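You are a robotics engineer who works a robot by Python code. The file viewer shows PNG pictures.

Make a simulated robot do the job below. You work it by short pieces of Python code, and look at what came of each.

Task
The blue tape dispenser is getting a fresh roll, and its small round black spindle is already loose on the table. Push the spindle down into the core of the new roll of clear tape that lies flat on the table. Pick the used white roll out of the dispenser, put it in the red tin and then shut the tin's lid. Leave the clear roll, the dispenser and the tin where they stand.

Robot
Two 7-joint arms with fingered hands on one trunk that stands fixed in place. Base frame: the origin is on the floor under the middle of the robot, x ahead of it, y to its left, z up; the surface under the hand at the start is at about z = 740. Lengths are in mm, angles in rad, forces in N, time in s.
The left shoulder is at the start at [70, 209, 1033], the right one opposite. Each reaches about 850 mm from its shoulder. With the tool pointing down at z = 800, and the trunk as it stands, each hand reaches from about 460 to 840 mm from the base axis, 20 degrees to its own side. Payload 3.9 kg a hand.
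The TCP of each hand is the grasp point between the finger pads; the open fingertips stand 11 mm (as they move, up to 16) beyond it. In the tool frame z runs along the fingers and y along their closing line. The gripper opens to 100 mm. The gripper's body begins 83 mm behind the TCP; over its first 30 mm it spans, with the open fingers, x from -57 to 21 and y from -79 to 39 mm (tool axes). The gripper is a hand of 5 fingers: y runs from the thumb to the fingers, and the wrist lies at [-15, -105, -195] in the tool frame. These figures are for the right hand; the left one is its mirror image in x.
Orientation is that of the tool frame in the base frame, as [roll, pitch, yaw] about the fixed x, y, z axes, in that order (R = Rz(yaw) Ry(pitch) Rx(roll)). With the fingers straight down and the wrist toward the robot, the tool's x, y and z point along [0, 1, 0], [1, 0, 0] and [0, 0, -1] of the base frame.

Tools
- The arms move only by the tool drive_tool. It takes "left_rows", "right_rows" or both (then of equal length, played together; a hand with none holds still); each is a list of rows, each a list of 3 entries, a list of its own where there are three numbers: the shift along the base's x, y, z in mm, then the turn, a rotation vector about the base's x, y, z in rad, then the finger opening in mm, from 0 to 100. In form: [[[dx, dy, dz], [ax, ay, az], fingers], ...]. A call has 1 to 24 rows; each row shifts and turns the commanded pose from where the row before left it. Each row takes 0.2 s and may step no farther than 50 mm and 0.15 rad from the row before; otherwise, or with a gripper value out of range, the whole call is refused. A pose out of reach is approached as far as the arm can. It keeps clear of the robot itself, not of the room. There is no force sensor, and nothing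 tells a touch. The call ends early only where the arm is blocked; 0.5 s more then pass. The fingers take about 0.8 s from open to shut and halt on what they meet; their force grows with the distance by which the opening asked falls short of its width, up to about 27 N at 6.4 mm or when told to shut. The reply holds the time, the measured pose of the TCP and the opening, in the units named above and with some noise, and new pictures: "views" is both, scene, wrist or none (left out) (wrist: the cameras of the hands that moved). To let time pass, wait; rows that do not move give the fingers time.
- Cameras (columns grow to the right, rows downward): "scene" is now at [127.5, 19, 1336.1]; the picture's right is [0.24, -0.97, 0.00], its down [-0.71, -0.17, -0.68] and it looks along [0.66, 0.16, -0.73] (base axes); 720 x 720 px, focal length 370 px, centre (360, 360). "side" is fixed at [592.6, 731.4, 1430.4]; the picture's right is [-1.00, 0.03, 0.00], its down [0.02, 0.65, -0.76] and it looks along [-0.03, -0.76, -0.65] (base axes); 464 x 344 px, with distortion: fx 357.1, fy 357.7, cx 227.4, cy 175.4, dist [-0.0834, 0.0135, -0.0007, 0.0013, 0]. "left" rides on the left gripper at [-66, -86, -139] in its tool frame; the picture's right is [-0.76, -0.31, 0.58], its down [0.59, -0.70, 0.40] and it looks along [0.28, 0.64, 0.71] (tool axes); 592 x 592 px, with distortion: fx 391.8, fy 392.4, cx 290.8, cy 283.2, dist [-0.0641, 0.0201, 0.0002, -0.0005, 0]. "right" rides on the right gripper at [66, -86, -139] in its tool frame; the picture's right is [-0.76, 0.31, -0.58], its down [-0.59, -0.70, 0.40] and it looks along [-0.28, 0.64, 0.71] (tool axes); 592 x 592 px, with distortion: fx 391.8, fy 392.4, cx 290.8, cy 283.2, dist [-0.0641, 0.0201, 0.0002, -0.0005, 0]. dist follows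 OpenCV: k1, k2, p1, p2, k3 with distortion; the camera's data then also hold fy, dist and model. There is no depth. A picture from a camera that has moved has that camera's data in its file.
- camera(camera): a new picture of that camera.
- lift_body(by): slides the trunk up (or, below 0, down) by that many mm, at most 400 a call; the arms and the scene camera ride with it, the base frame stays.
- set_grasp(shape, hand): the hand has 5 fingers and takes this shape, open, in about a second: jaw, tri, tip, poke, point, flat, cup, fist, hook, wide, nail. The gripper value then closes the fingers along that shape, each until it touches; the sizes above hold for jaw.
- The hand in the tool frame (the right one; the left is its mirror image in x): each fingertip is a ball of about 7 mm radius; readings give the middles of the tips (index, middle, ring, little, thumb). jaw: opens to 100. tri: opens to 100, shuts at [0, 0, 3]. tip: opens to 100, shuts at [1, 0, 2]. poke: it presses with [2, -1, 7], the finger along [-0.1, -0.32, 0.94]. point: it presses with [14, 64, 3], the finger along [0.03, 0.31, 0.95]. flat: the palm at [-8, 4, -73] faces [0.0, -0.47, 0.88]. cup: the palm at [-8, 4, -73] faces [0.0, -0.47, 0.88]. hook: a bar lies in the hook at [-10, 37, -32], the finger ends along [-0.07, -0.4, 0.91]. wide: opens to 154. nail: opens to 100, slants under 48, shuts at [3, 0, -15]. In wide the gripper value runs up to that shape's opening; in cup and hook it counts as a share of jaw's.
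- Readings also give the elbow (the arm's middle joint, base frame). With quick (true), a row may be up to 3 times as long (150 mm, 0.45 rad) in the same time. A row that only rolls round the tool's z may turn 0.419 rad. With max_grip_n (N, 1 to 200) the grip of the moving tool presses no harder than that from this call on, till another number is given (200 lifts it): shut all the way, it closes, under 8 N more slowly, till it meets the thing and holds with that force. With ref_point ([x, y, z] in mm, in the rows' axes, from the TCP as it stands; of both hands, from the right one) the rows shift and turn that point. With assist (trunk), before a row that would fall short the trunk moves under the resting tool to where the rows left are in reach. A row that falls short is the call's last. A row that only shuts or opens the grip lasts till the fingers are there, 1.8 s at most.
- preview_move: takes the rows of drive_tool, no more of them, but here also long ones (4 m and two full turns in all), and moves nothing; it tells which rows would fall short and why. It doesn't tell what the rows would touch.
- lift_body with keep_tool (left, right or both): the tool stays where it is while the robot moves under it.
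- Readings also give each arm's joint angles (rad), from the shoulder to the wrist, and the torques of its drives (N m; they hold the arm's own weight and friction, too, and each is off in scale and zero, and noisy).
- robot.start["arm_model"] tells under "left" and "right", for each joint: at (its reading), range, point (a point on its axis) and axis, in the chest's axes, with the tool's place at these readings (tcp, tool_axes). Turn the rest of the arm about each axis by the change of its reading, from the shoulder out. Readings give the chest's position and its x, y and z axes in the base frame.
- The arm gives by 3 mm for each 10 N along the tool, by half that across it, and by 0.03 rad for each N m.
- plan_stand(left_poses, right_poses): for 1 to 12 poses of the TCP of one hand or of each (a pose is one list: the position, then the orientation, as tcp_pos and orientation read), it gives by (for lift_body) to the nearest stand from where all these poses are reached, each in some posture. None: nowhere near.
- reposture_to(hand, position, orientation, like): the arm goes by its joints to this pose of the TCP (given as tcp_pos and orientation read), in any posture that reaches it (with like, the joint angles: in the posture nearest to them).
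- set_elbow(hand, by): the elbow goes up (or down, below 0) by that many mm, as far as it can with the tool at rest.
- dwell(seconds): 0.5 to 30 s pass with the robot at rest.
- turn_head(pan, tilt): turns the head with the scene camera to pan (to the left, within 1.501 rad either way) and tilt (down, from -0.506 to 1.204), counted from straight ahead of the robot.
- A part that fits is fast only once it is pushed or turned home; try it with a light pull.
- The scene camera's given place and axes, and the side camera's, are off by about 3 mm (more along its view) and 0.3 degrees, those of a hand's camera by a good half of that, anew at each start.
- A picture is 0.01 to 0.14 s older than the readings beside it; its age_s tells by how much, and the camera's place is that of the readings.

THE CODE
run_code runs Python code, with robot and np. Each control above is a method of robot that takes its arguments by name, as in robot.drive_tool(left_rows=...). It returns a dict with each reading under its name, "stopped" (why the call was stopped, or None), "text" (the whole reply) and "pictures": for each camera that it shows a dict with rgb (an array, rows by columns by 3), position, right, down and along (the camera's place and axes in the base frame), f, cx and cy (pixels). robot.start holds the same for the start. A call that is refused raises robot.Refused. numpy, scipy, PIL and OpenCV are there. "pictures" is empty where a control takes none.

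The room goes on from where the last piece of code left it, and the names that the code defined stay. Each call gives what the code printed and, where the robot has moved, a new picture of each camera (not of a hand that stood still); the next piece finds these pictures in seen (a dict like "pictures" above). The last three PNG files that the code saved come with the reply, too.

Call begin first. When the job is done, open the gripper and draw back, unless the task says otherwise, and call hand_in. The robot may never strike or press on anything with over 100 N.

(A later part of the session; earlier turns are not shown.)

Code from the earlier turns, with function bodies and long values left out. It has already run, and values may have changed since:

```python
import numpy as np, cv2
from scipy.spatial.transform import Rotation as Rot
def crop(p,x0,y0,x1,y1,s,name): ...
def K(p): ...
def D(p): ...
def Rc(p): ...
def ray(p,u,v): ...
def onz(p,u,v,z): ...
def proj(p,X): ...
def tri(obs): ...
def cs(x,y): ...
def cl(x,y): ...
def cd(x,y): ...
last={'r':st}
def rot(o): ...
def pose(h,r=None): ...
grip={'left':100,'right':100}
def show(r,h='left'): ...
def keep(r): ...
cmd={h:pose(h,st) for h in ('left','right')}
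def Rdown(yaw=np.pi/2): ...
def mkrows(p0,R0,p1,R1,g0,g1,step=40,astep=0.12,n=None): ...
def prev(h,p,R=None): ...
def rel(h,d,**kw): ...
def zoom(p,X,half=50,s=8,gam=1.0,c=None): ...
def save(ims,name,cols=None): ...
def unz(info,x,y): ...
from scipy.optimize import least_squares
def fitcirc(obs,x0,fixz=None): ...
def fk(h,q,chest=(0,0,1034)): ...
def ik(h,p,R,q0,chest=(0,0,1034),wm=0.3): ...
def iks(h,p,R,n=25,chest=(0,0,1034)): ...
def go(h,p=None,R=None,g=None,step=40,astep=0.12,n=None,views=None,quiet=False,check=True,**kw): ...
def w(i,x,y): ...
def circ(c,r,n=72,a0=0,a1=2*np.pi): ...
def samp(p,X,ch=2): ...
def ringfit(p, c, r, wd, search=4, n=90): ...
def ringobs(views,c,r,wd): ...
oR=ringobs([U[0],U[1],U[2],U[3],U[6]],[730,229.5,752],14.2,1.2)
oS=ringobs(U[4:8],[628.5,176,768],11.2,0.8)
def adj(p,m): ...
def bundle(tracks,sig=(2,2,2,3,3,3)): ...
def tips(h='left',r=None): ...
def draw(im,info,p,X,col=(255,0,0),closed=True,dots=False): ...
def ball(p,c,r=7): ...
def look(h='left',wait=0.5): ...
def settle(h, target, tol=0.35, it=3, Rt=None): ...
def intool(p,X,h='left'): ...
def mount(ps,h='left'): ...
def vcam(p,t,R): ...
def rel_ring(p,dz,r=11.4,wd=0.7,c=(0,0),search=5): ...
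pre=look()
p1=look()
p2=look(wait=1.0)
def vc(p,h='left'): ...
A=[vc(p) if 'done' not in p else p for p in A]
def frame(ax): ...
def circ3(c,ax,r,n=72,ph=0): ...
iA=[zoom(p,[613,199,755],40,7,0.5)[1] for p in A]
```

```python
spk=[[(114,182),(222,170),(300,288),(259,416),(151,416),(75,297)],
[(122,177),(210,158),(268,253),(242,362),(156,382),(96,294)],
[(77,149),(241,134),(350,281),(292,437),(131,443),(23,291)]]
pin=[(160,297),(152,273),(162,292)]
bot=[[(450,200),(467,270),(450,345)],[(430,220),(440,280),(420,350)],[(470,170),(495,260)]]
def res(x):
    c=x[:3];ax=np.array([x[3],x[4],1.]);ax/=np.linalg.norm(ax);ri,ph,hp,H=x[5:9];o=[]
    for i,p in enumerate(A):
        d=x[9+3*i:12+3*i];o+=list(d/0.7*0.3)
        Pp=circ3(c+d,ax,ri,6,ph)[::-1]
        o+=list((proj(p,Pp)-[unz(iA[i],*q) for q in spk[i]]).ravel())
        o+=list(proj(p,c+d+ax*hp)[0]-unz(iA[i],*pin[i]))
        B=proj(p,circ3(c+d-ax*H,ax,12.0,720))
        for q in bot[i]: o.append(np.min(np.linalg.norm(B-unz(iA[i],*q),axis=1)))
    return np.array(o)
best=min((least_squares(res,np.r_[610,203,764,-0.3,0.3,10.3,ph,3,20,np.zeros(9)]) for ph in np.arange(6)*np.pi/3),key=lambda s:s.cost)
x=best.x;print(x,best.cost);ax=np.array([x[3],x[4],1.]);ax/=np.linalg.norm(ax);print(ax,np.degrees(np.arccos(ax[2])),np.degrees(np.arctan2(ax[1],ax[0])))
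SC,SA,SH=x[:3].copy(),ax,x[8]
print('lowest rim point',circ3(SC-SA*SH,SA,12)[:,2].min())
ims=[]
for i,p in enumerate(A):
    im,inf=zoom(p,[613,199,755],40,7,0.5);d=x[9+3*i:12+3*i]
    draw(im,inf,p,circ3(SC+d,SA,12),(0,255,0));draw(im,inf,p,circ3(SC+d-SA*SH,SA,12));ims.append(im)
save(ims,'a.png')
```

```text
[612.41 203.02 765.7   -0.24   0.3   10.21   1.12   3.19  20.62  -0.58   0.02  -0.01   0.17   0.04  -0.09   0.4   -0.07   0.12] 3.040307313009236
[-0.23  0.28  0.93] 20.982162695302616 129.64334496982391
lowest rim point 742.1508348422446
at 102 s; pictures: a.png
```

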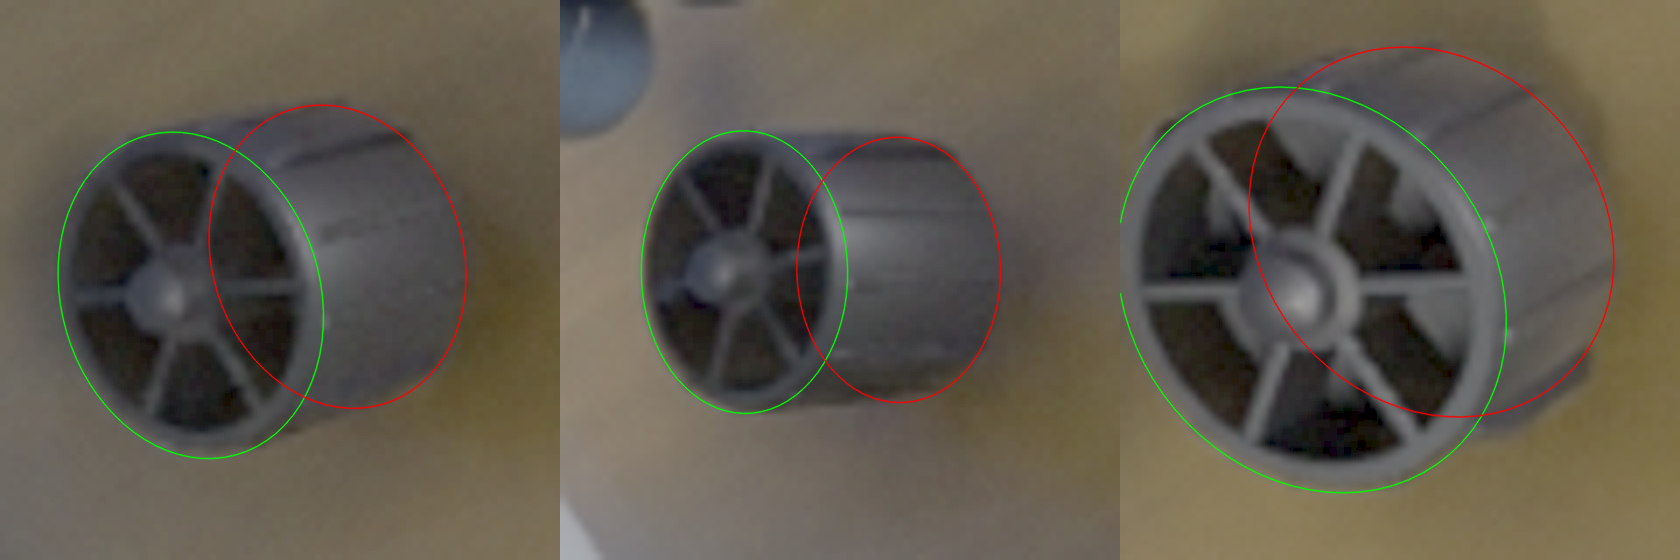

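```python
r=keep(robot.set_grasp(shape='tip',hand='left')); grip['left']=100
zt=-SA; yt=np.array([np.cos(np.radians(39.6)),np.sin(np.radians(39.6)),0]); yt-=zt*(yt@zt); yt/=np.linalg.norm(yt); xt=np.cross(yt,zt)
RG=Rot.from_matrix(np.c_[xt,yt,zt]); print(RG.as_euler('xyz'))
PG=SC-SA*2.0+xt*0.7
go('left',PG+SA*60,RG,g=60); B=[look()]
go('left',PG+SA*25,g=50,step=15); B.append(look())
print(last['r']['left_fingertips'],last['r']['left_joint angles'])
ims=[]
for p in B:
    q=vc(p);im,inf=zoom(q,SC,60,5,0.5)
    draw(im,inf,q,circ3(SC,SA,11.6),(0,255,0));draw(im,inf,q,circ3(SC-SA*21.5,SA,11.6));ims.append(im)
save(ims,'a.png')
```

```text
[3.14 0.37 2.26]
t 104.9 stop None pos [596.2, 218.1, 819.2] ori [3.14, 0.369, 2.264] w 60.2 elbow [228.4, 447.2, 1074.0]
t 106.4 stop None pos [606.9, 210.1, 786.5] ori [-3.14, 0.366, 2.263] w 42.9 elbow [243.5, 438.7, 1062.2]
[[-1.6, 30.8, 4.3], [8.9, -12.1, -32.9], [23.2, -16.7, -40.9], [33.8, -15.3, -49.2], [-0.4, -32.9, 2.0]] [1.838, 1.002, 1.073, 1.927, -1.951, -1.241, 2.361]
at 107 s; pictures: scene, left, side, a.png
```

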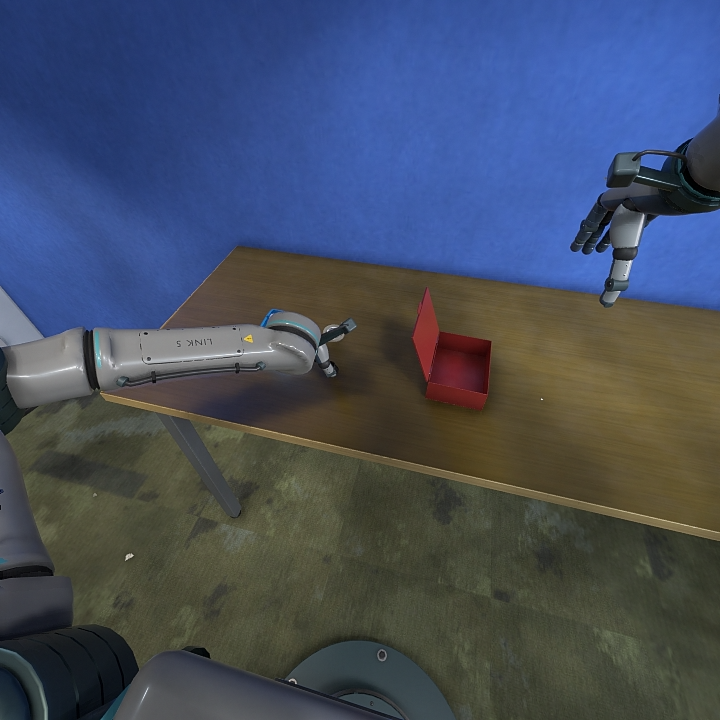

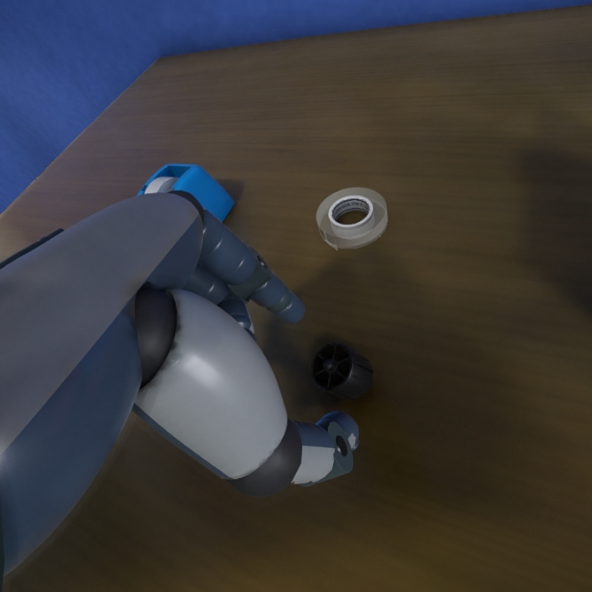

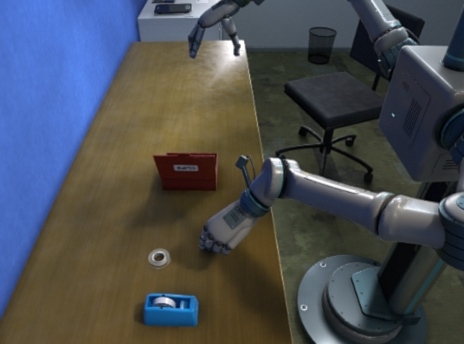

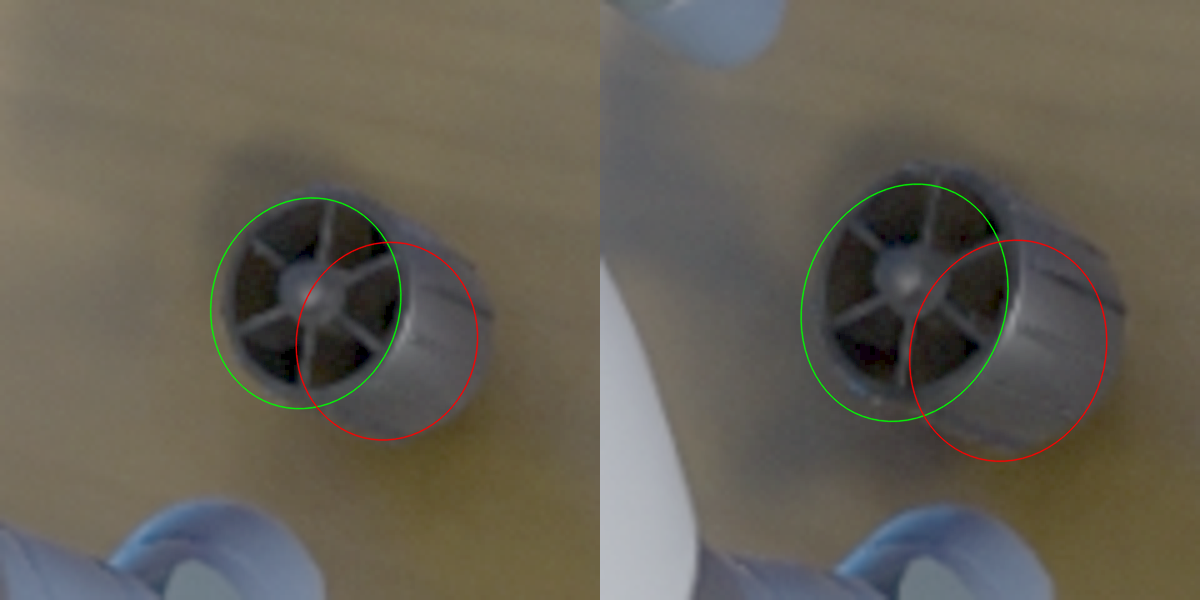

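```python
oA=[(p,*proj(p,SC+x[9+3*i:12+3*i])[0]) for i,p in enumerate(A)]
oB=[(vc(p),*unz(zoom(vc(p),SC,60,5)[1],*q)) for p,q in zip(B,[(320,293),(318,283)])]
print([o[0]['position'] for o in oA+oB])
print(tri(oA),tri(oA+oB))
m,X,e=bundle([oA+oB,oR,oS]); print(m,X,e.T)
print(cmd['left'][0], PG)
for o in oB:
    for mm in (np.zeros(6),m):
        oo,d=ray(adj(o[0],mm),*o[1:]); 
        for c in (SC,X[0]):
            t=((c-oo)@SA)/(d@SA); print(RG.inv().apply(oo+t*d-PG),end=' ')
        print()
```

```text
[array([527.92, 134.55, 949.04]), array([475.17, 125.2 , 939.04]), array([563.43, 174.53, 939.03]), array([538.91, 154.77, 973.17]), array([547.81, 145.92, 940.37])]
(array([612.5, 203.1, 765.4]), [0.5, 0.2, 0.4]) (array([613.5, 202.8, 764.7]), [1.4, 0.7, 0.5, 1.3, 1.4])
[-2.28 -0.53  1.69 -0.77  1.05 -0.26] [[614.78 204.9  765.91]
 [732.97 231.23 752.77]
 [632.44 178.07 770.16]] [[ 0.    0.5   0.81 -0.58 -0.21 -0.49 -0.49  0.84 -0.02  0.27 -1.75  0.89 -0.79  0.72]
 [-0.97  0.22  0.87 -1.33  0.01  0.48  0.86 -0.54 -0.74  0.26 -0.61 -0.1   0.57  0.8 ]]
[606.74 209.86 786.92] [612.45 202.97 763.58]
[-2.9  -0.33 -2.  ] [-2.96 -0.4  -2.17] 
[-0.74  2.26 -2.  ] [-0.79  2.19 -2.17] 
[-3.04  0.46 -2.  ] [-3.1   0.37 -2.17] 
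[-0.87  3.06 -2.  ] [-0.93  2.96 -2.17]
at 107 s; pictures: none, as the robot has not moved
```

```python
PG2=PG+yt*1.2-xt*0.4
go('left',PG2,step=6); pre=look()
go('left',g=34,n=1); p1=look(); print(last['r']['left_fingertips'])
for p in (pre,p1): print(rel_ring(p,2.2))
ims=[]
for p in (pre,p1):
    q=vcam(p,[0,0,0],Rdown());im,inf=zoom(p,None,70,5,0.55,c=(315,365))
    for t in Rdown().apply(np.array(p['rd']['left_fingertips'])[[0,4]]): draw(im,inf,q,ball(q,t))
    ims.append(im)
save(ims,'a.png')
```

```text
t 110.3 stop None pos [612.5, 204.6, 763.6] ori [-3.14, 0.366, 2.263] w 56.0 elbow [258.6, 430.3, 1055.1]
t 112.5 stop None pos [612.6, 204.5, 763.6] ori [-3.14, 0.366, 2.263] w 28.1 elbow [258.6, 430.3, 1055.1]
[[0.8, 23.4, 4.0], [9.6, -12.0, -32.4], [23.2, -16.7, -40.9], [33.0, -15.0, -49.3], [0.0, -25.2, 3.0]]
(array([-0.35, -3.45,  2.2 ]), np.float64(13.342003325793701))
(array([ 2.35, -3.8 ,  2.2 ]), np.float64(19.208929249898265))
at 113 s; pictures: scene, left, side, a.png
```

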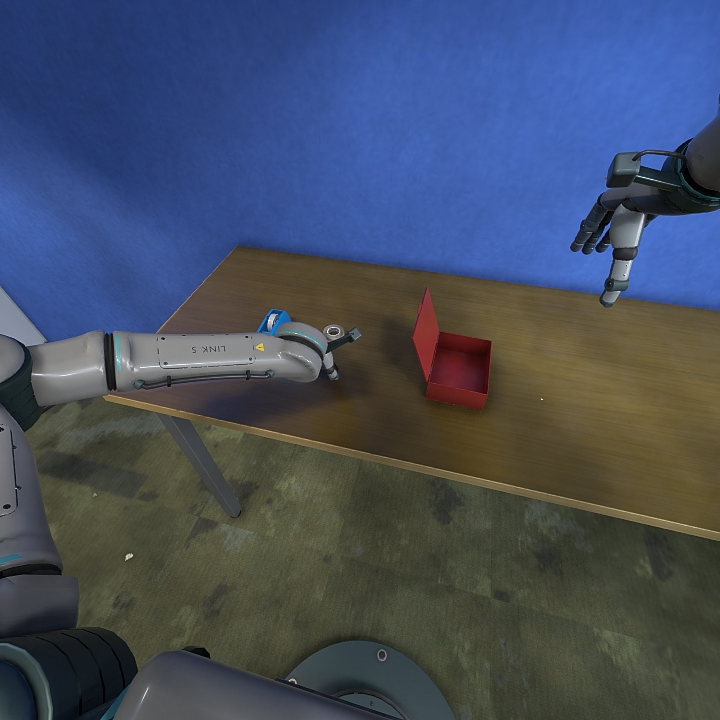

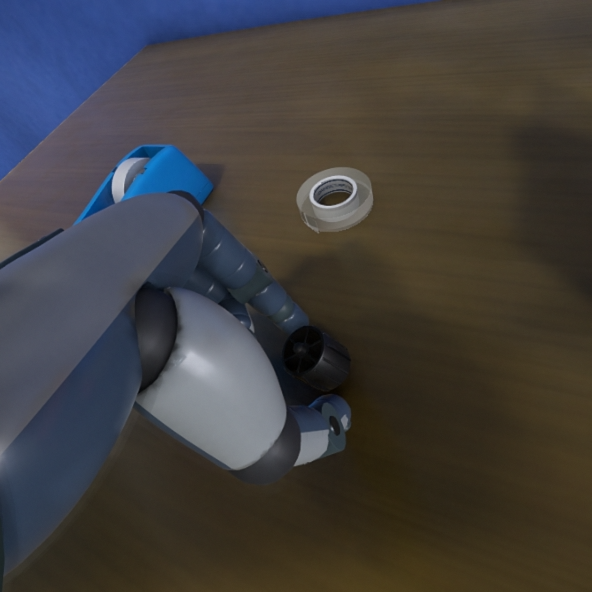

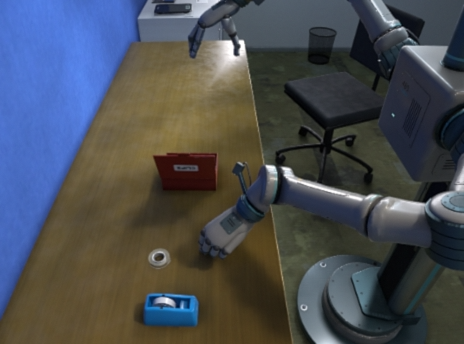

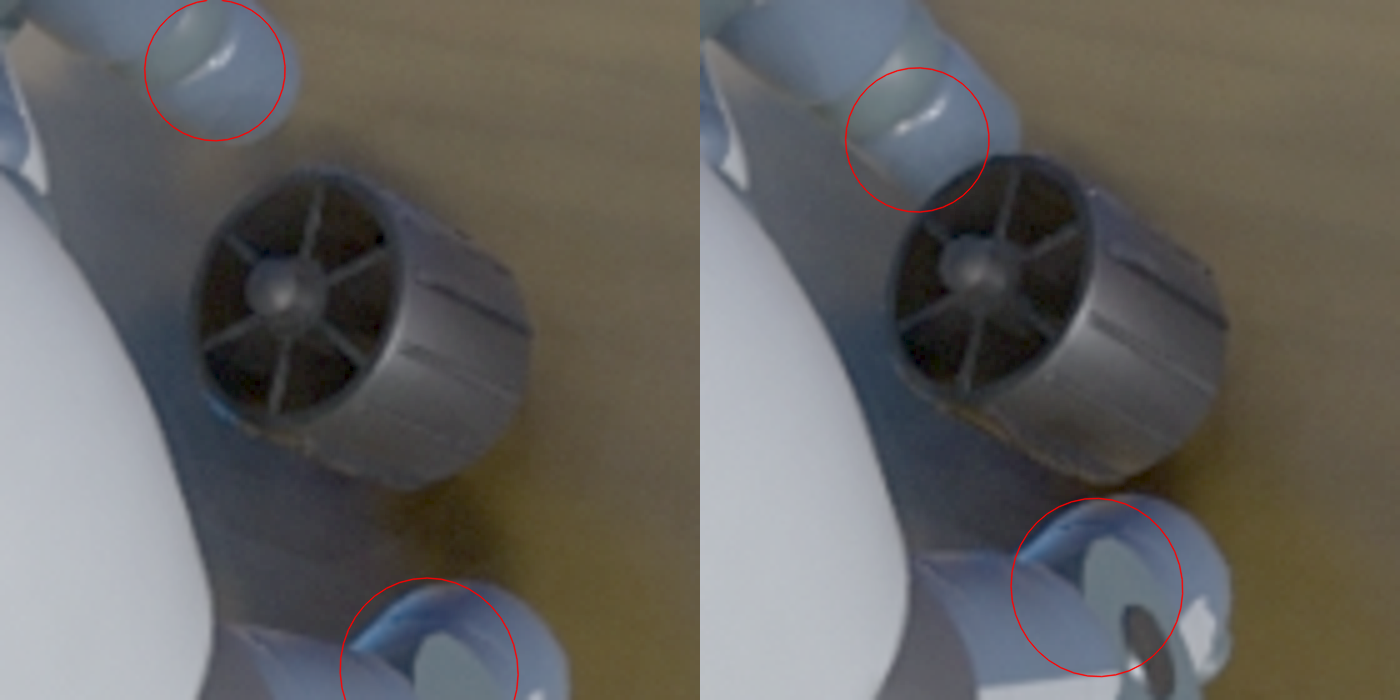

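```python
rel('left',-xt*2.8+yt*2.2,n=2); pre=look(); print(rel_ring(pre,2.2))
go('left',g=0,n=1,max_grip_n=6)
p2=look(wait=1.0); print(last['r']['left_fingertips'],last['r']['left_width']); print(rel_ring(p2,2.2))
save([zoom(p,None,70,5,0.55,c=(315,365))[0] for p in (pre,p2)],'a.png')
```

```text
t 113.6 stop None pos [615.6, 202.2, 764.9] ori [-3.14, 0.366, 2.263] w 31.7 elbow [260.1, 425.8, 1059.2]
(array([0. , 0.1, 2.2]), np.float64(13.736667349053079))
t 115.4 stop None pos [615.5, 202.2, 764.8] ori [-3.14, 0.366, 2.266] w 19.2 elbow [257.8, 426.6, 1057.3]
[[-0.4, 14.6, 3.3], [8.2, -15.9, -48.0], [23.3, -20.6, -54.4], [32.1, -17.0, -62.2], [-0.3, -18.8, 3.1]] 18.8
(array([-5.15,  0.9 ,  2.2 ]), np.float64(9.900482027011346))
at 116 s; pictures: scene, left, side, a.png
```

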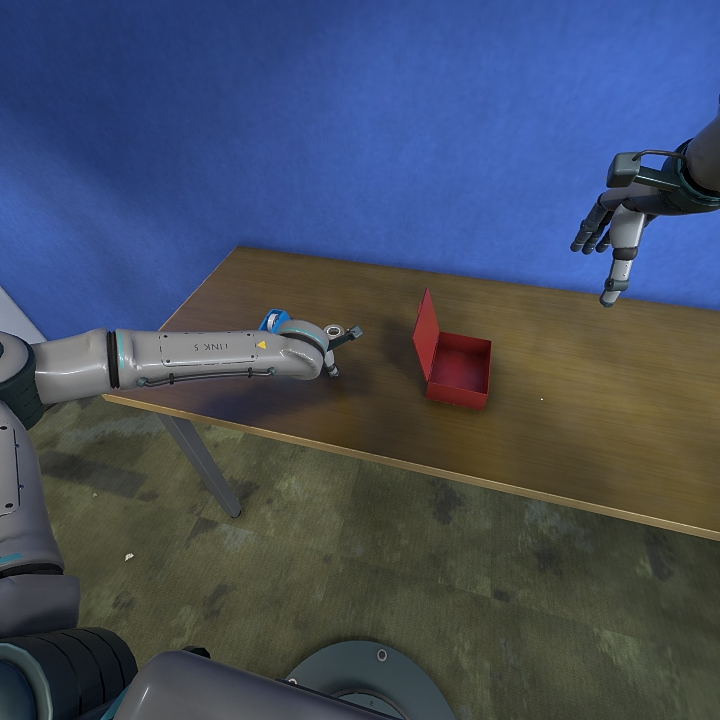

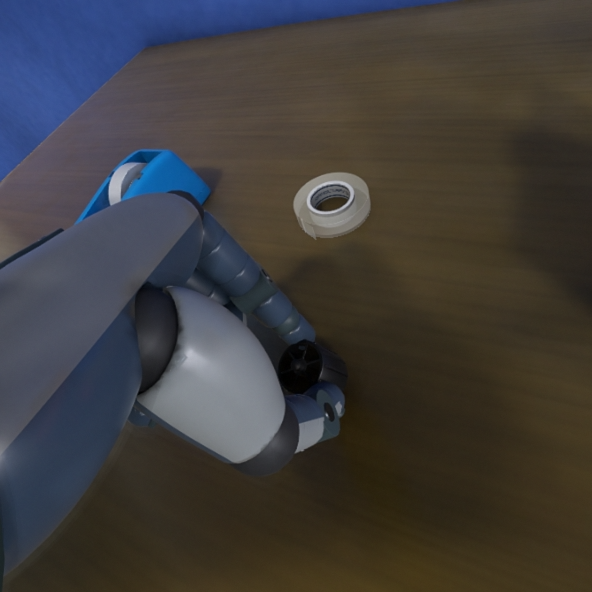

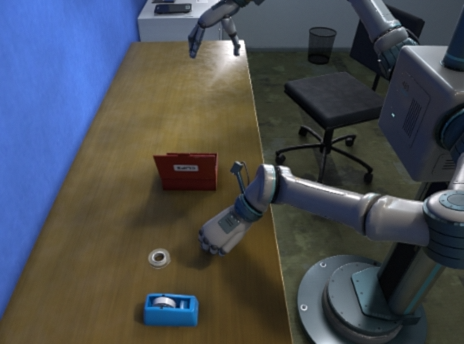

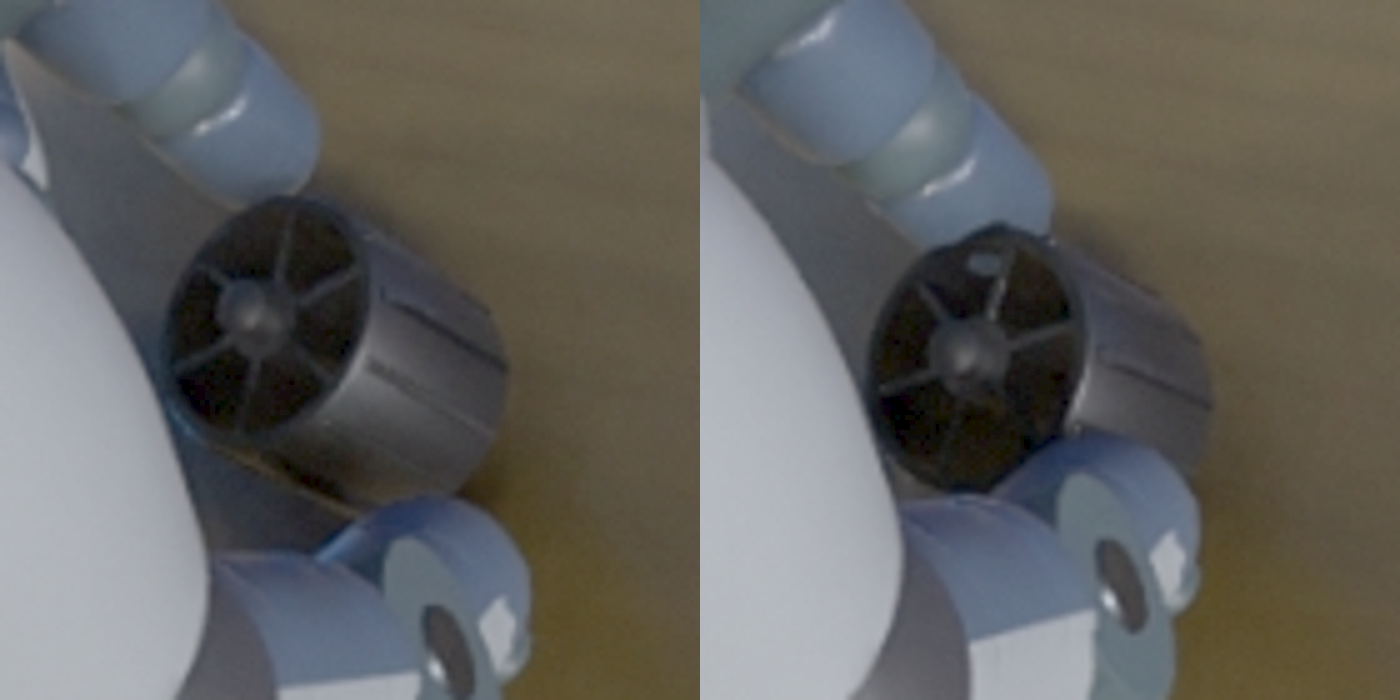

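```python
rel('left',[0,0,24],step=6); h1=look()
go('left',[610,220,850],Rdown(),step=15,astep=0.08); h2=look()
print(last['r']['left_fingertips'],last['r']['left_width'])
save([zoom(p,None,70,4,0.55,c=(315,365))[0] for p in (p2,h1,h2)],'a.png')
```

```text
t 117.7 stop None pos [617.0, 204.4, 789.1] ori [3.141, 0.367, 2.263] w 18.8 elbow [255.3, 427.0, 1069.7]
t 120.5 stop None pos [609.2, 220.1, 849.3] ori [3.141, 0.004, 1.574] w 18.8 elbow [237.5, 437.5, 1087.7]
[[-0.4, 14.6, 3.3], [8.3, -16.1, -48.9], [22.1, -18.6, -56.1], [32.6, -16.7, -63.1], [-1.7, -19.1, 3.2]] 18.8
at 121 s; pictures: scene, left, side, a.png
```

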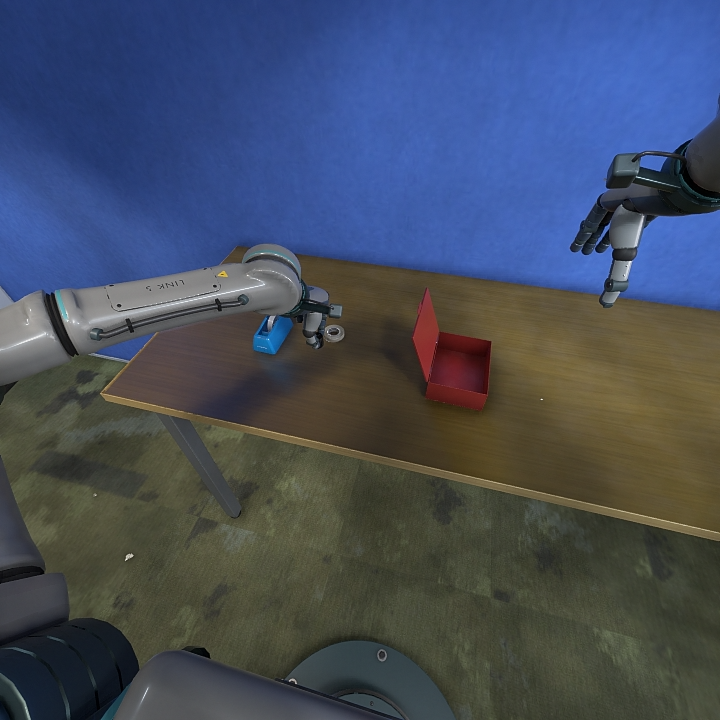

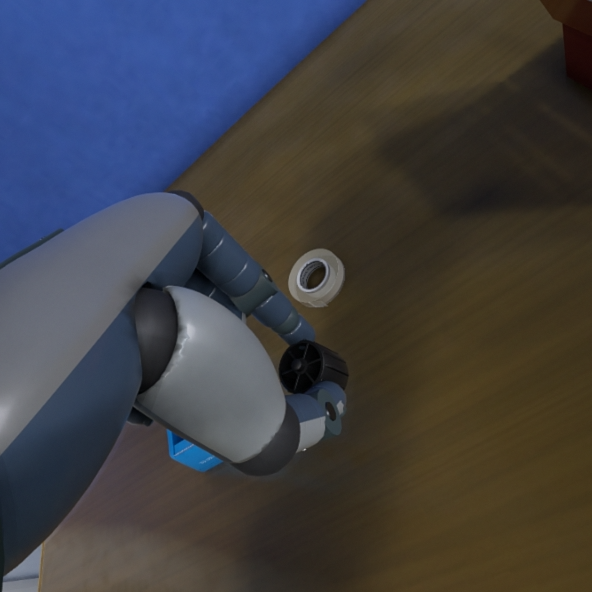

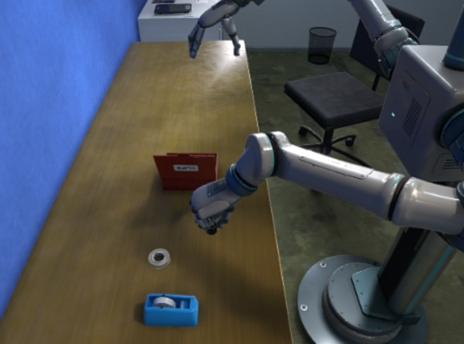

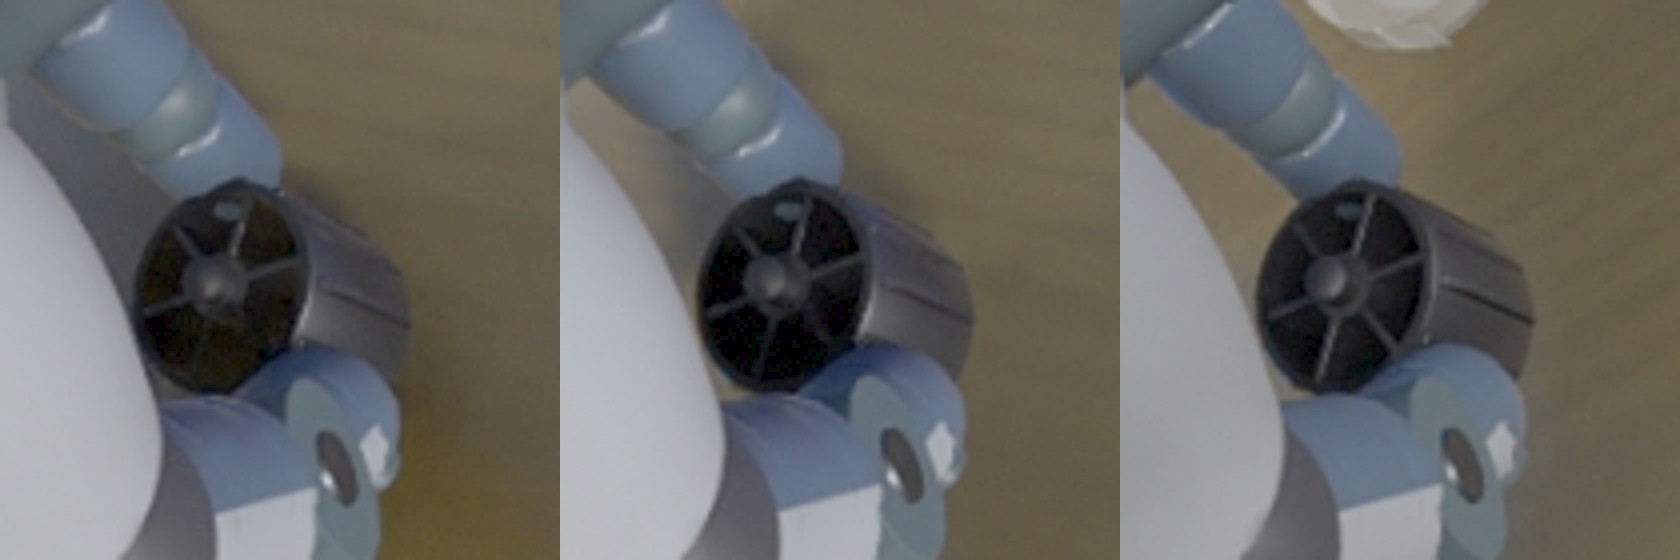

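```python
ih=zoom(h2,None,45,10,0.5,c=(315,367)); save([ih[0]],'a.png'); ih=ih[1]
MPr=np.array([66,-86,-139.]); MRr=np.array([[-0.76,0.31,-0.58],[-0.59,-0.70,0.40],[-0.28,0.64,0.71]]).T
u_,_,v_=np.linalg.svd(MRr); MRr=Rot.from_matrix(u_@v_)
# right hand pointing along +y, tilted: camera near-horizontal
for yaw,tl in [(1.6,0.5),(1.9,0.6),(1.3,0.6),(1.3,0.4)]:
    R=Rot.from_euler('z',yaw)*Rot.from_euler('y',-tl)*Rdown()
    print(yaw,tl,'cam off',R.apply(MPr),'along',(R*MRr).as_matrix()[:,2],'wrist',R.apply([-15,-105,-195]))
```

```text
1.6 0.5 cam off [ -61.82 -143.98   80.75] along [ 0.25  0.91 -0.32] wrist [  20.41 -185.12  120.79]
1.9 0.6 cam off [ -14.14 -162.78   66.16] along [-0.04  0.97 -0.22] wrist [  77.81 -181.35  101.65]
1.3 0.6 cam off [-103.58 -126.36   66.16] along [ 0.52  0.82 -0.22] wrist [ -38.18 -193.61  101.65]
1.3 0.4 cam off [ -99.26 -110.83   94.54] along [ 0.5   0.76 -0.41] wrist [ -31.73 -170.37  138.72]
at 121 s; pictures: a.png
```

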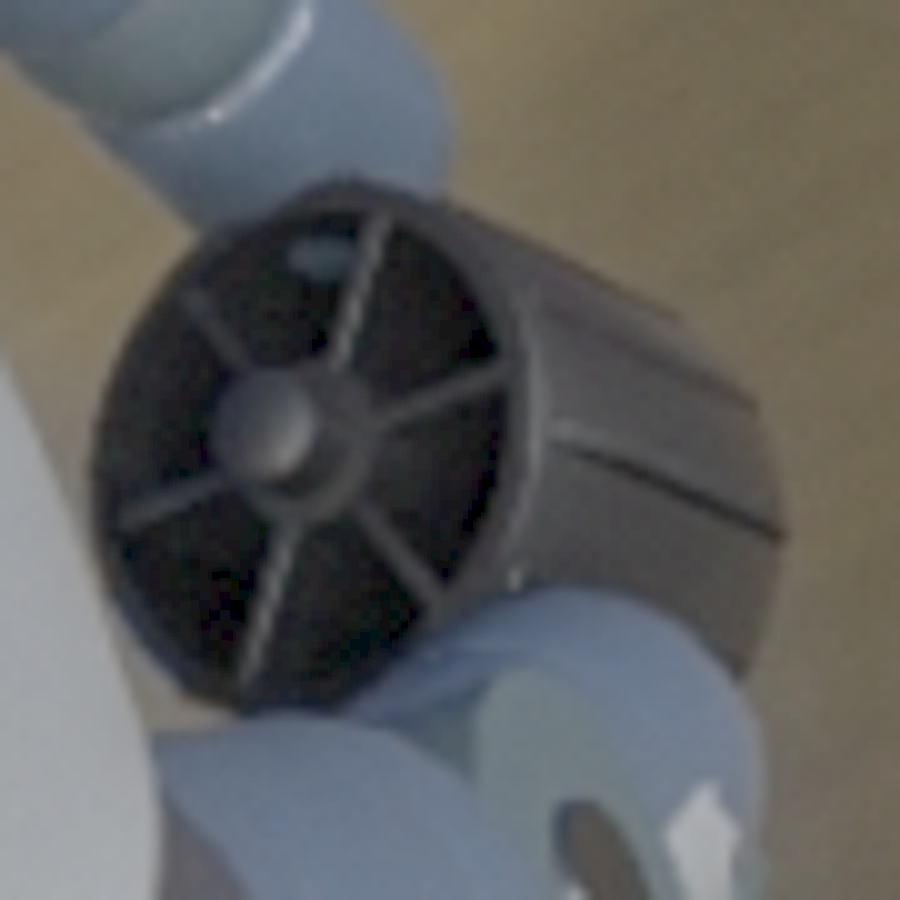

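```python
def fit_held(p,inf,spokes,pinp,botp,x0=None):
    q=vcam(p,[0,0,0],Rdown())
    def res(x):
        c=x[:3];ax=np.array([x[3],x[4],1.]);ax/=np.linalg.norm(ax);o=[]
        o+=list((proj(q,circ3(c,ax,10.21,6,x[5])[::-1])-[unz(inf,*s) for s in spokes]).ravel())
        o+=list(proj(q,c+ax*3.19)[0]-unz(inf,*pinp))
        Bq=proj(q,circ3(c-ax*20.62,ax,12.0,720))
        for s in botp: o.append(np.min(np.linalg.norm(Bq-unz(inf,*s),axis=1)))
        return np.array(o)
    s=min((least_squares(res,np.r_[-2,0,2,0,0,ph]) for ph in np.arange(6)*np.pi/3),key=lambda s:s.cost)
    return s.x,s.cost
print(fit_held(h2,ih,[(183,285),(384,215),(507,372),(441,600),(243,688),(116,524)],(260,426),[(765,430),(785,520),(755,650)]))
print(last['r']['right_joint angles'])
qr=np.array(last['r']['right_joint angles'])
for yaw,tl in [(1.3,0.5),(1.0,0.5),(1.6,0.5)]:
    R=Rot.from_euler('z',yaw)*Rot.from_euler('y',-tl)*Rdown()
    for p in ([600,40,1000],[680,40,1000]):
        print(yaw,tl,p,ik('right',np.array(p,float),R,qr,wm=3))
```

```text
(array([-5.45, -0.93,  4.11, -0.02, -0.  ,  1.34]), np.float64(2.0453901901924576))
[2.581, 0.714, 0.876, 1.597, 1.567, 1.281, -2.901]
1.3 0.5 [600, 40, 1000] (array([ 2.06,  0.72,  1.17,  1.88,  1.57,  0.22, -3.  ]), np.float64(98.75871685738251), np.float64(2.015843492131353e-09))
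1.3 0.5 [680, 40, 1000] (array([ 2.  ,  0.6 ,  1.16,  1.67,  1.57,  0.17, -3.  ]), np.float64(128.3310948868305), np.float64(4.302187051052897e-09))
1.0 0.5 [600, 40, 1000] (array([ 2.04,  0.73,  1.24,  1.8 ,  1.57,  0.38, -3.  ]), np.float64(26.528249347277743), np.float64(3.934279568795773e-10))
1.0 0.5 [680, 40, 1000] (array([ 1.97,  0.59,  1.24,  1.57,  1.57,  0.33, -3.  ]), np.float64(56.723450030385095), np.float64(3.2677420769289256e-09))
1.6 0.5 [600, 40, 1000] (array([ 2.14,  0.68,  1.04,  1.95,  1.57,  0.03, -3.  ]), np.float64(169.7042423775365), np.float64(1.2941013580736183e-06))
1.6 0.5 [680, 40, 1000] (array([ 1.77, -0.01,  0.94,  0.2 ,  0.76, -1.75, -0.9 ]), np.float64(9.370002767527277), np.float64(0.16637590483370418))
at 121 s; pictures: none, as the robot has not moved
```

```python
def lookc(h='left'):
    p=look(h); p['cmd']=cmd[h]; return p
C=[]
for pp in [[720,285,830],[760,270,800],[690,250,790],[730,255,790]]:
    go('left',pp,step=25); C.append(lookc())
for p in C: print(np.array(p['rd']['left_tcp_pos'])-p['cmd'][0], p['position']-vcam(p,*p['cmd'])['position'])
def vq(p,h='left'):
    t,R=pose(h,p['rd']); return vcam(p,p['cmd'][0],R)
o1=ringobs([vq(p) for p in C],[732,230,750.5],14.2,1.2); print(tri(o1))
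print(tri([(vc(p),o[1],o[2]) for p,o in zip(C,o1)]))
save([zoom(p,[732,230,750],55,4)[0] for p in C],'a.png')
```

```text
t 122.6 stop None pos [720.2, 284.0, 829.9] ori [-3.138, 0.005, 1.566] w 18.8 elbow [291.2, 389.1, 1070.3]
t 124.3 stop None pos [759.6, 269.9, 799.2] ori [-3.14, 0.004, 1.565] w 18.8 elbow [325.6, 345.4, 1044.6]
t 125.8 stop None pos [687.9, 249.8, 790.9] ori [3.139, 0.003, 1.568] w 18.7 elbow [283.5, 398.5, 1071.4]
t 127.2 stop None pos [729.7, 255.9, 790.6] ori [3.141, 0.003, 1.565] w 18.8 elbow [311.9, 368.8, 1062.6]
[-0.3 -0.8  0.1] [-0.4  0.3  0.6]
[-0.4 -0.1 -0.8] [-1.3  1.4  0. ]
[-1.8 -0.4  0.6] [-1.6  1.2  0.6]
[-0.2  1.1  0.2] [-0.9  0.2  1.4]
[731.65 229.95 750.5 ] 80.0
[731.85 229.65 750.5 ] 80.0
[732.05 229.1  750.5 ] 79.4
[731.75 230.25 750.5 ] 79.7
(array([731.8, 229.7, 750.6]), [0.3, 0.1, 0.7, 0.5])
(array([731. , 229.6, 751.2]), [0.5, 0.2, 0.7, 0.9])
at 128 s; pictures: scene, left, side, a.png
```

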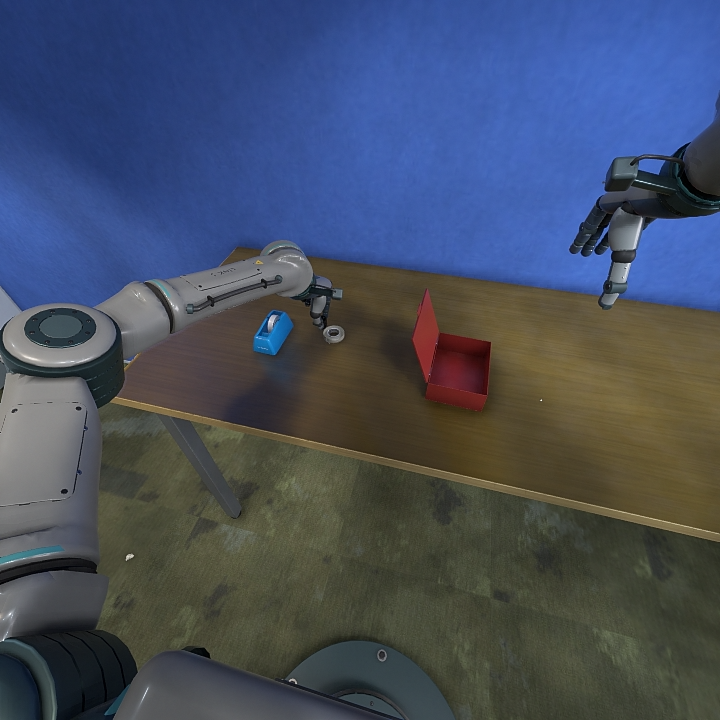

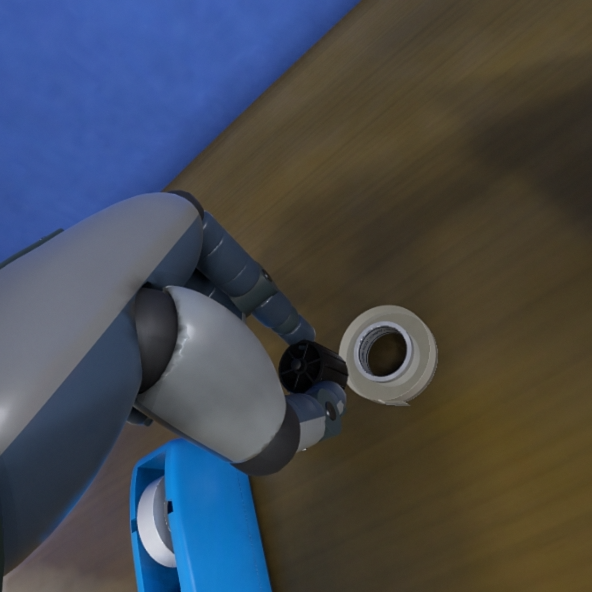

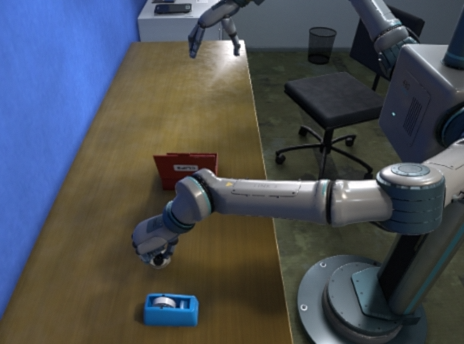

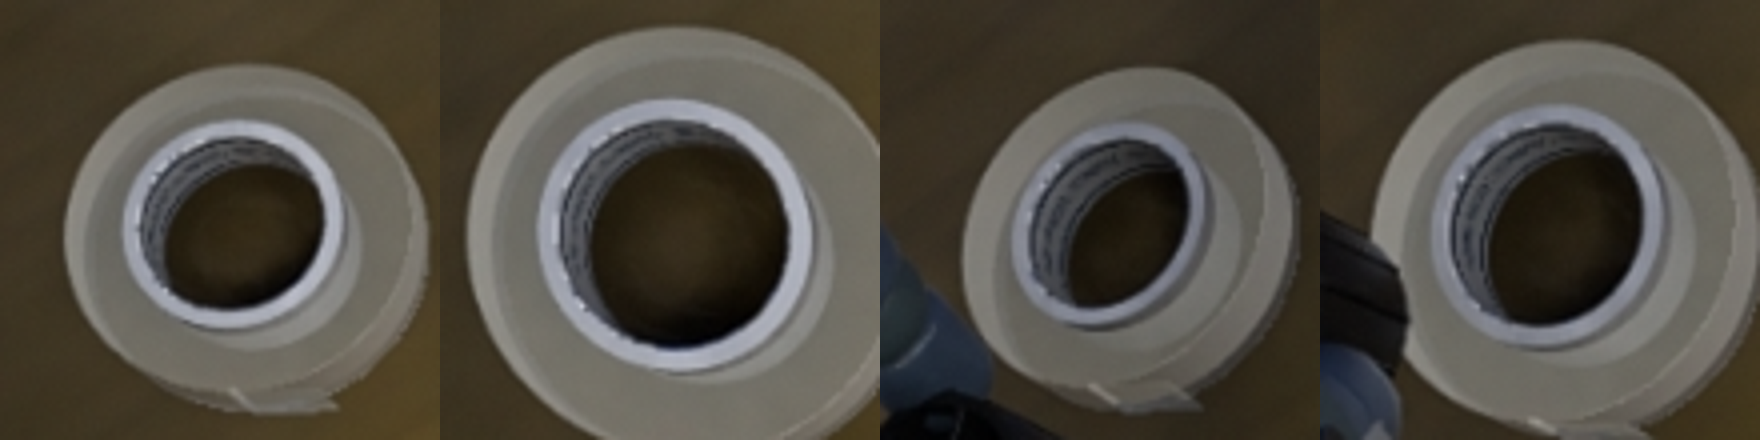

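```python
RV=Rot.from_euler('z',0.55)*Rot.from_euler('y',-0.6)*Rdown()
print(RV.apply(MPr),(RV*MRr).as_matrix()[:,2],RV.as_euler('xyz'))
o=iks('right',[590,150,800],RV)
for p in ([480,-100,1000],[470,60,900],[590,150,800]):
    print(p,ik('right',np.array(p,float),RV,qr,wm=3))
cmd['right']=(cmd['right'][0],cmd['right'][1])
p0,R0=cmd['right']
rows=mkrows(p0,R0,[480,-60,1000],RV,100,100)+mkrows(np.array([480,-60,1000.]),RV,[490,110,850],RV,100,100)+mkrows(np.array([490,110,850.]),RV,[590,150,800],RV,100,100)
print(len(rows),robot.preview_move(right_rows=rows)['text'])
```

```text
[-161.92  -21.86   66.16] [ 0.94  0.25 -0.22] [2.54 0.   2.12]
[ 1.67  0.27  1.1   1.72 -0.19  0.94 -1.5 ] 0.67 elbow [ 355. -261. 1049.]
[ 0.31 -0.14  2.54  1.72 -0.31  0.95  3.  ] 0.0 elbow [ 179. -151.  772.]
[480, -100, 1000] (array([ 2.09,  1.45,  1.32,  2.49,  0.77,  0.76, -2.44]), np.float64(0.07749666459685328), np.float64(0.018838380649333075))
[470, 60, 900] (array([ 2.  ,  0.69,  1.09,  2.4 , -0.07,  1.16, -1.65]), np.float64(0.05032032945925939), np.float64(0.11723168208193435))
[590, 150, 800] (array([ 1.67,  0.27,  1.1 ,  1.72, -0.19,  0.94, -1.5 ]), np.float64(0.0040387646630874715), np.float64(0.673663664929268))
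16 every row is in reach
right fingertips at the last pose, as now bent (base frame): [[626.0, 178.0, 830.0], [639.0, 166.0, 828.0], [645.0, 150.0, 831.0], [640.0, 129.0, 847.0], [551.0, 125.0, 764.0]]
at 128 s; pictures: scene, side
```

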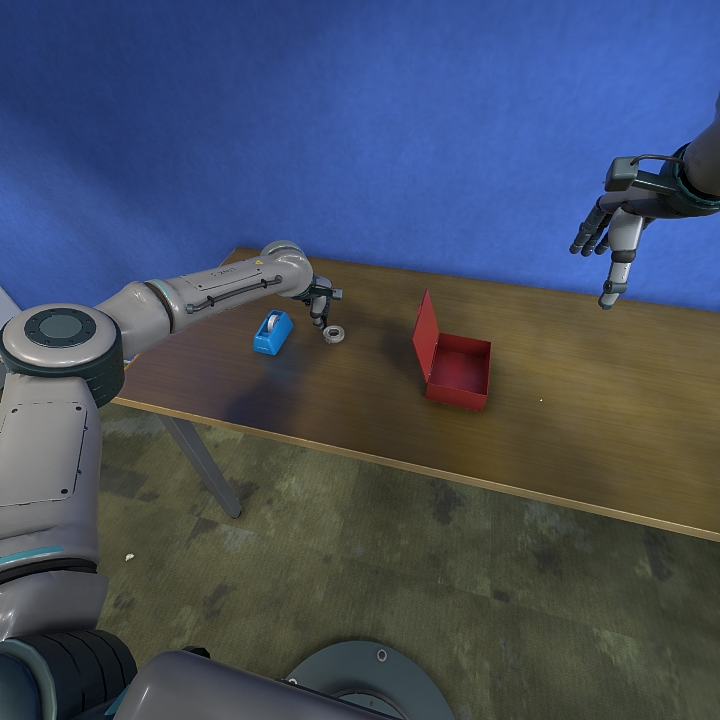

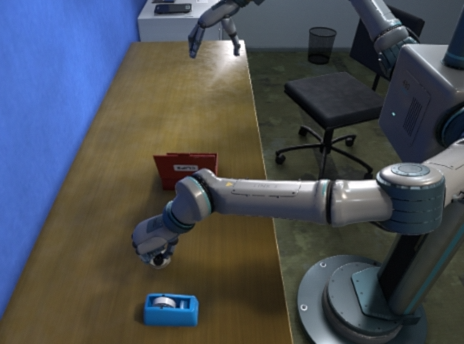

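```python
go('left',[736,231,810])
r=keep(robot.set_grasp(shape='fist',hand='right')); print(r['right_fingertips'],r['right_width'])
go('right',[495,-60,1000],RV)
go('right',[495,120,870])
r=go('right',[570,145,805],step=25)
print(r['left_tcp_pos'],r['chest position'],r['right_joint angles'],r['right_fingertips'])
```

```text
t 128.4 stop None pos [737.6, 231.0, 809.7] ori [3.141, 0.001, 1.567] w 18.8 elbow [316.4, 355.8, 1068.2]
[[3.7, -15.6, -42.7], [-8.7, -18.5, -41.4], [-24.7, -19.6, -42.1], [-37.0, -16.9, -46.3], [22.4, 21.8, -17.7]] 0.0
t 131.9 stop None pos [497.3, -59.6, 999.3] ori [2.544, 0.001, 2.12] w 0.0 elbow [164.3, -465.6, 1132.6]
t 133.6 stop None pos [496.0, 118.9, 870.2] ori [2.543, 0.001, 2.119] w 0.0 elbow [329.9, -294.3, 1130.4]
t 135.1 stop None pos [571.1, 144.9, 804.4] ori [2.544, 0.002, 2.121] w 0.0 elbow [354.6, -259.1, 1073.3]
[737.6, 231.3, 809.2] [1.0, -0.4, 1032.4] [1.77, 0.264, 1.019, 1.81, -0.19, 0.997, -1.421] [[3.0, -16.1, -44.8], [-9.6, -19.1, -45.5], [-23.0, -21.8, -50.1], [-33.8, -20.1, -54.7], [21.5, 17.5, -18.1]]
at 135 s; pictures: scene, right, left, side
```

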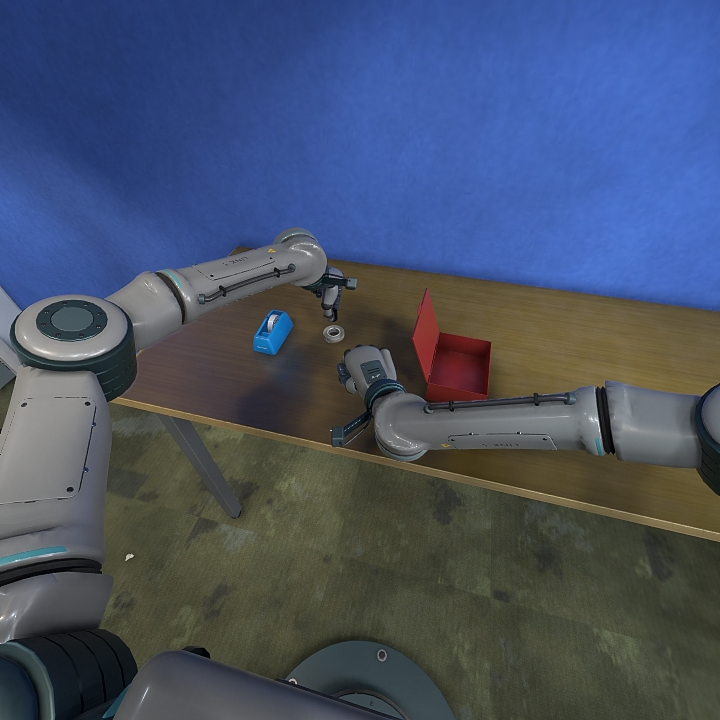

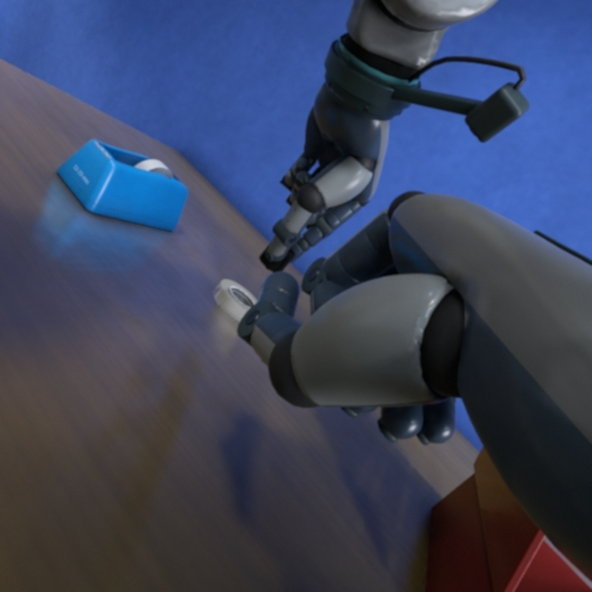

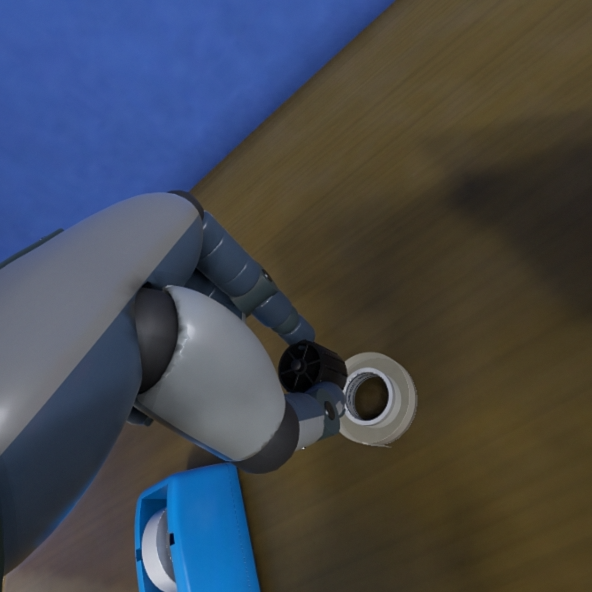

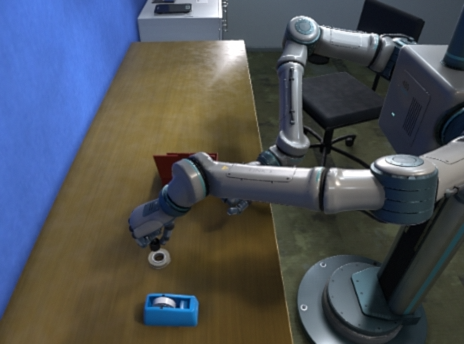

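```python
RV2=Rot.from_euler('z',0.3)*Rot.from_euler('y',-0.6)*Rdown()
go('right',[600,150,778],RV2,step=15)
go('left',[736.6,230.4,779],step=10)
def both():
    pl=lookc('left'); pr=robot.camera(camera='right')['pictures']['right']; return pl,pr
def upright(p,X,half=45,s=8,gam=0.6,down=(0,0,-1)):
    # zoom turned so that the vertical is upright; returns image and 2x3 map pixel->zoom
    a=proj(p,X)[0];b=proj(p,np.array(X)+down)[0]-a;th=np.arctan2(b[0],b[1])
    M=s*np.array([[np.cos(th),-np.sin(th)],[np.sin(th),np.cos(th)]]);M=np.c_[M,half*s-M@a]
    im=cv2.warpAffine(p['rgb'],M,(2*half*s,2*half*s),flags=cv2.INTER_CUBIC)
    return (255*(im/255.)**gam).astype(np.uint8),M
def unM(M,x,y): return np.linalg.solve(M[:,:2],np.array([x,y])-M[:,2])
def drawM(im,M,p,X,col=(255,0,0),closed=True):
    uv=proj(p,X)@M[:,:2].T+M[:,2]; cv2.polylines(im,[np.round(uv*16).astype(np.int32)],closed,col,1,cv2.LINE_AA,4)
pl,pr=both()
save([upright(pl,[732,230,757],50,8)[0],upright(pr,[732,230,760],40,10)[0]],'a.png')
```

```text
t 136.0 stop None pos [600.8, 149.3, 777.5] ori [2.542, -0.002, 1.873] w 0.0 elbow [358.0, -208.2, 1050.1]
t 137.2 stop None pos [736.6, 231.8, 778.5] ori [3.141, 0.003, 1.565] w 17.4 elbow [323.8, 351.6, 1055.5]
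at 138 s; pictures: scene, right, left, side, a.png
```

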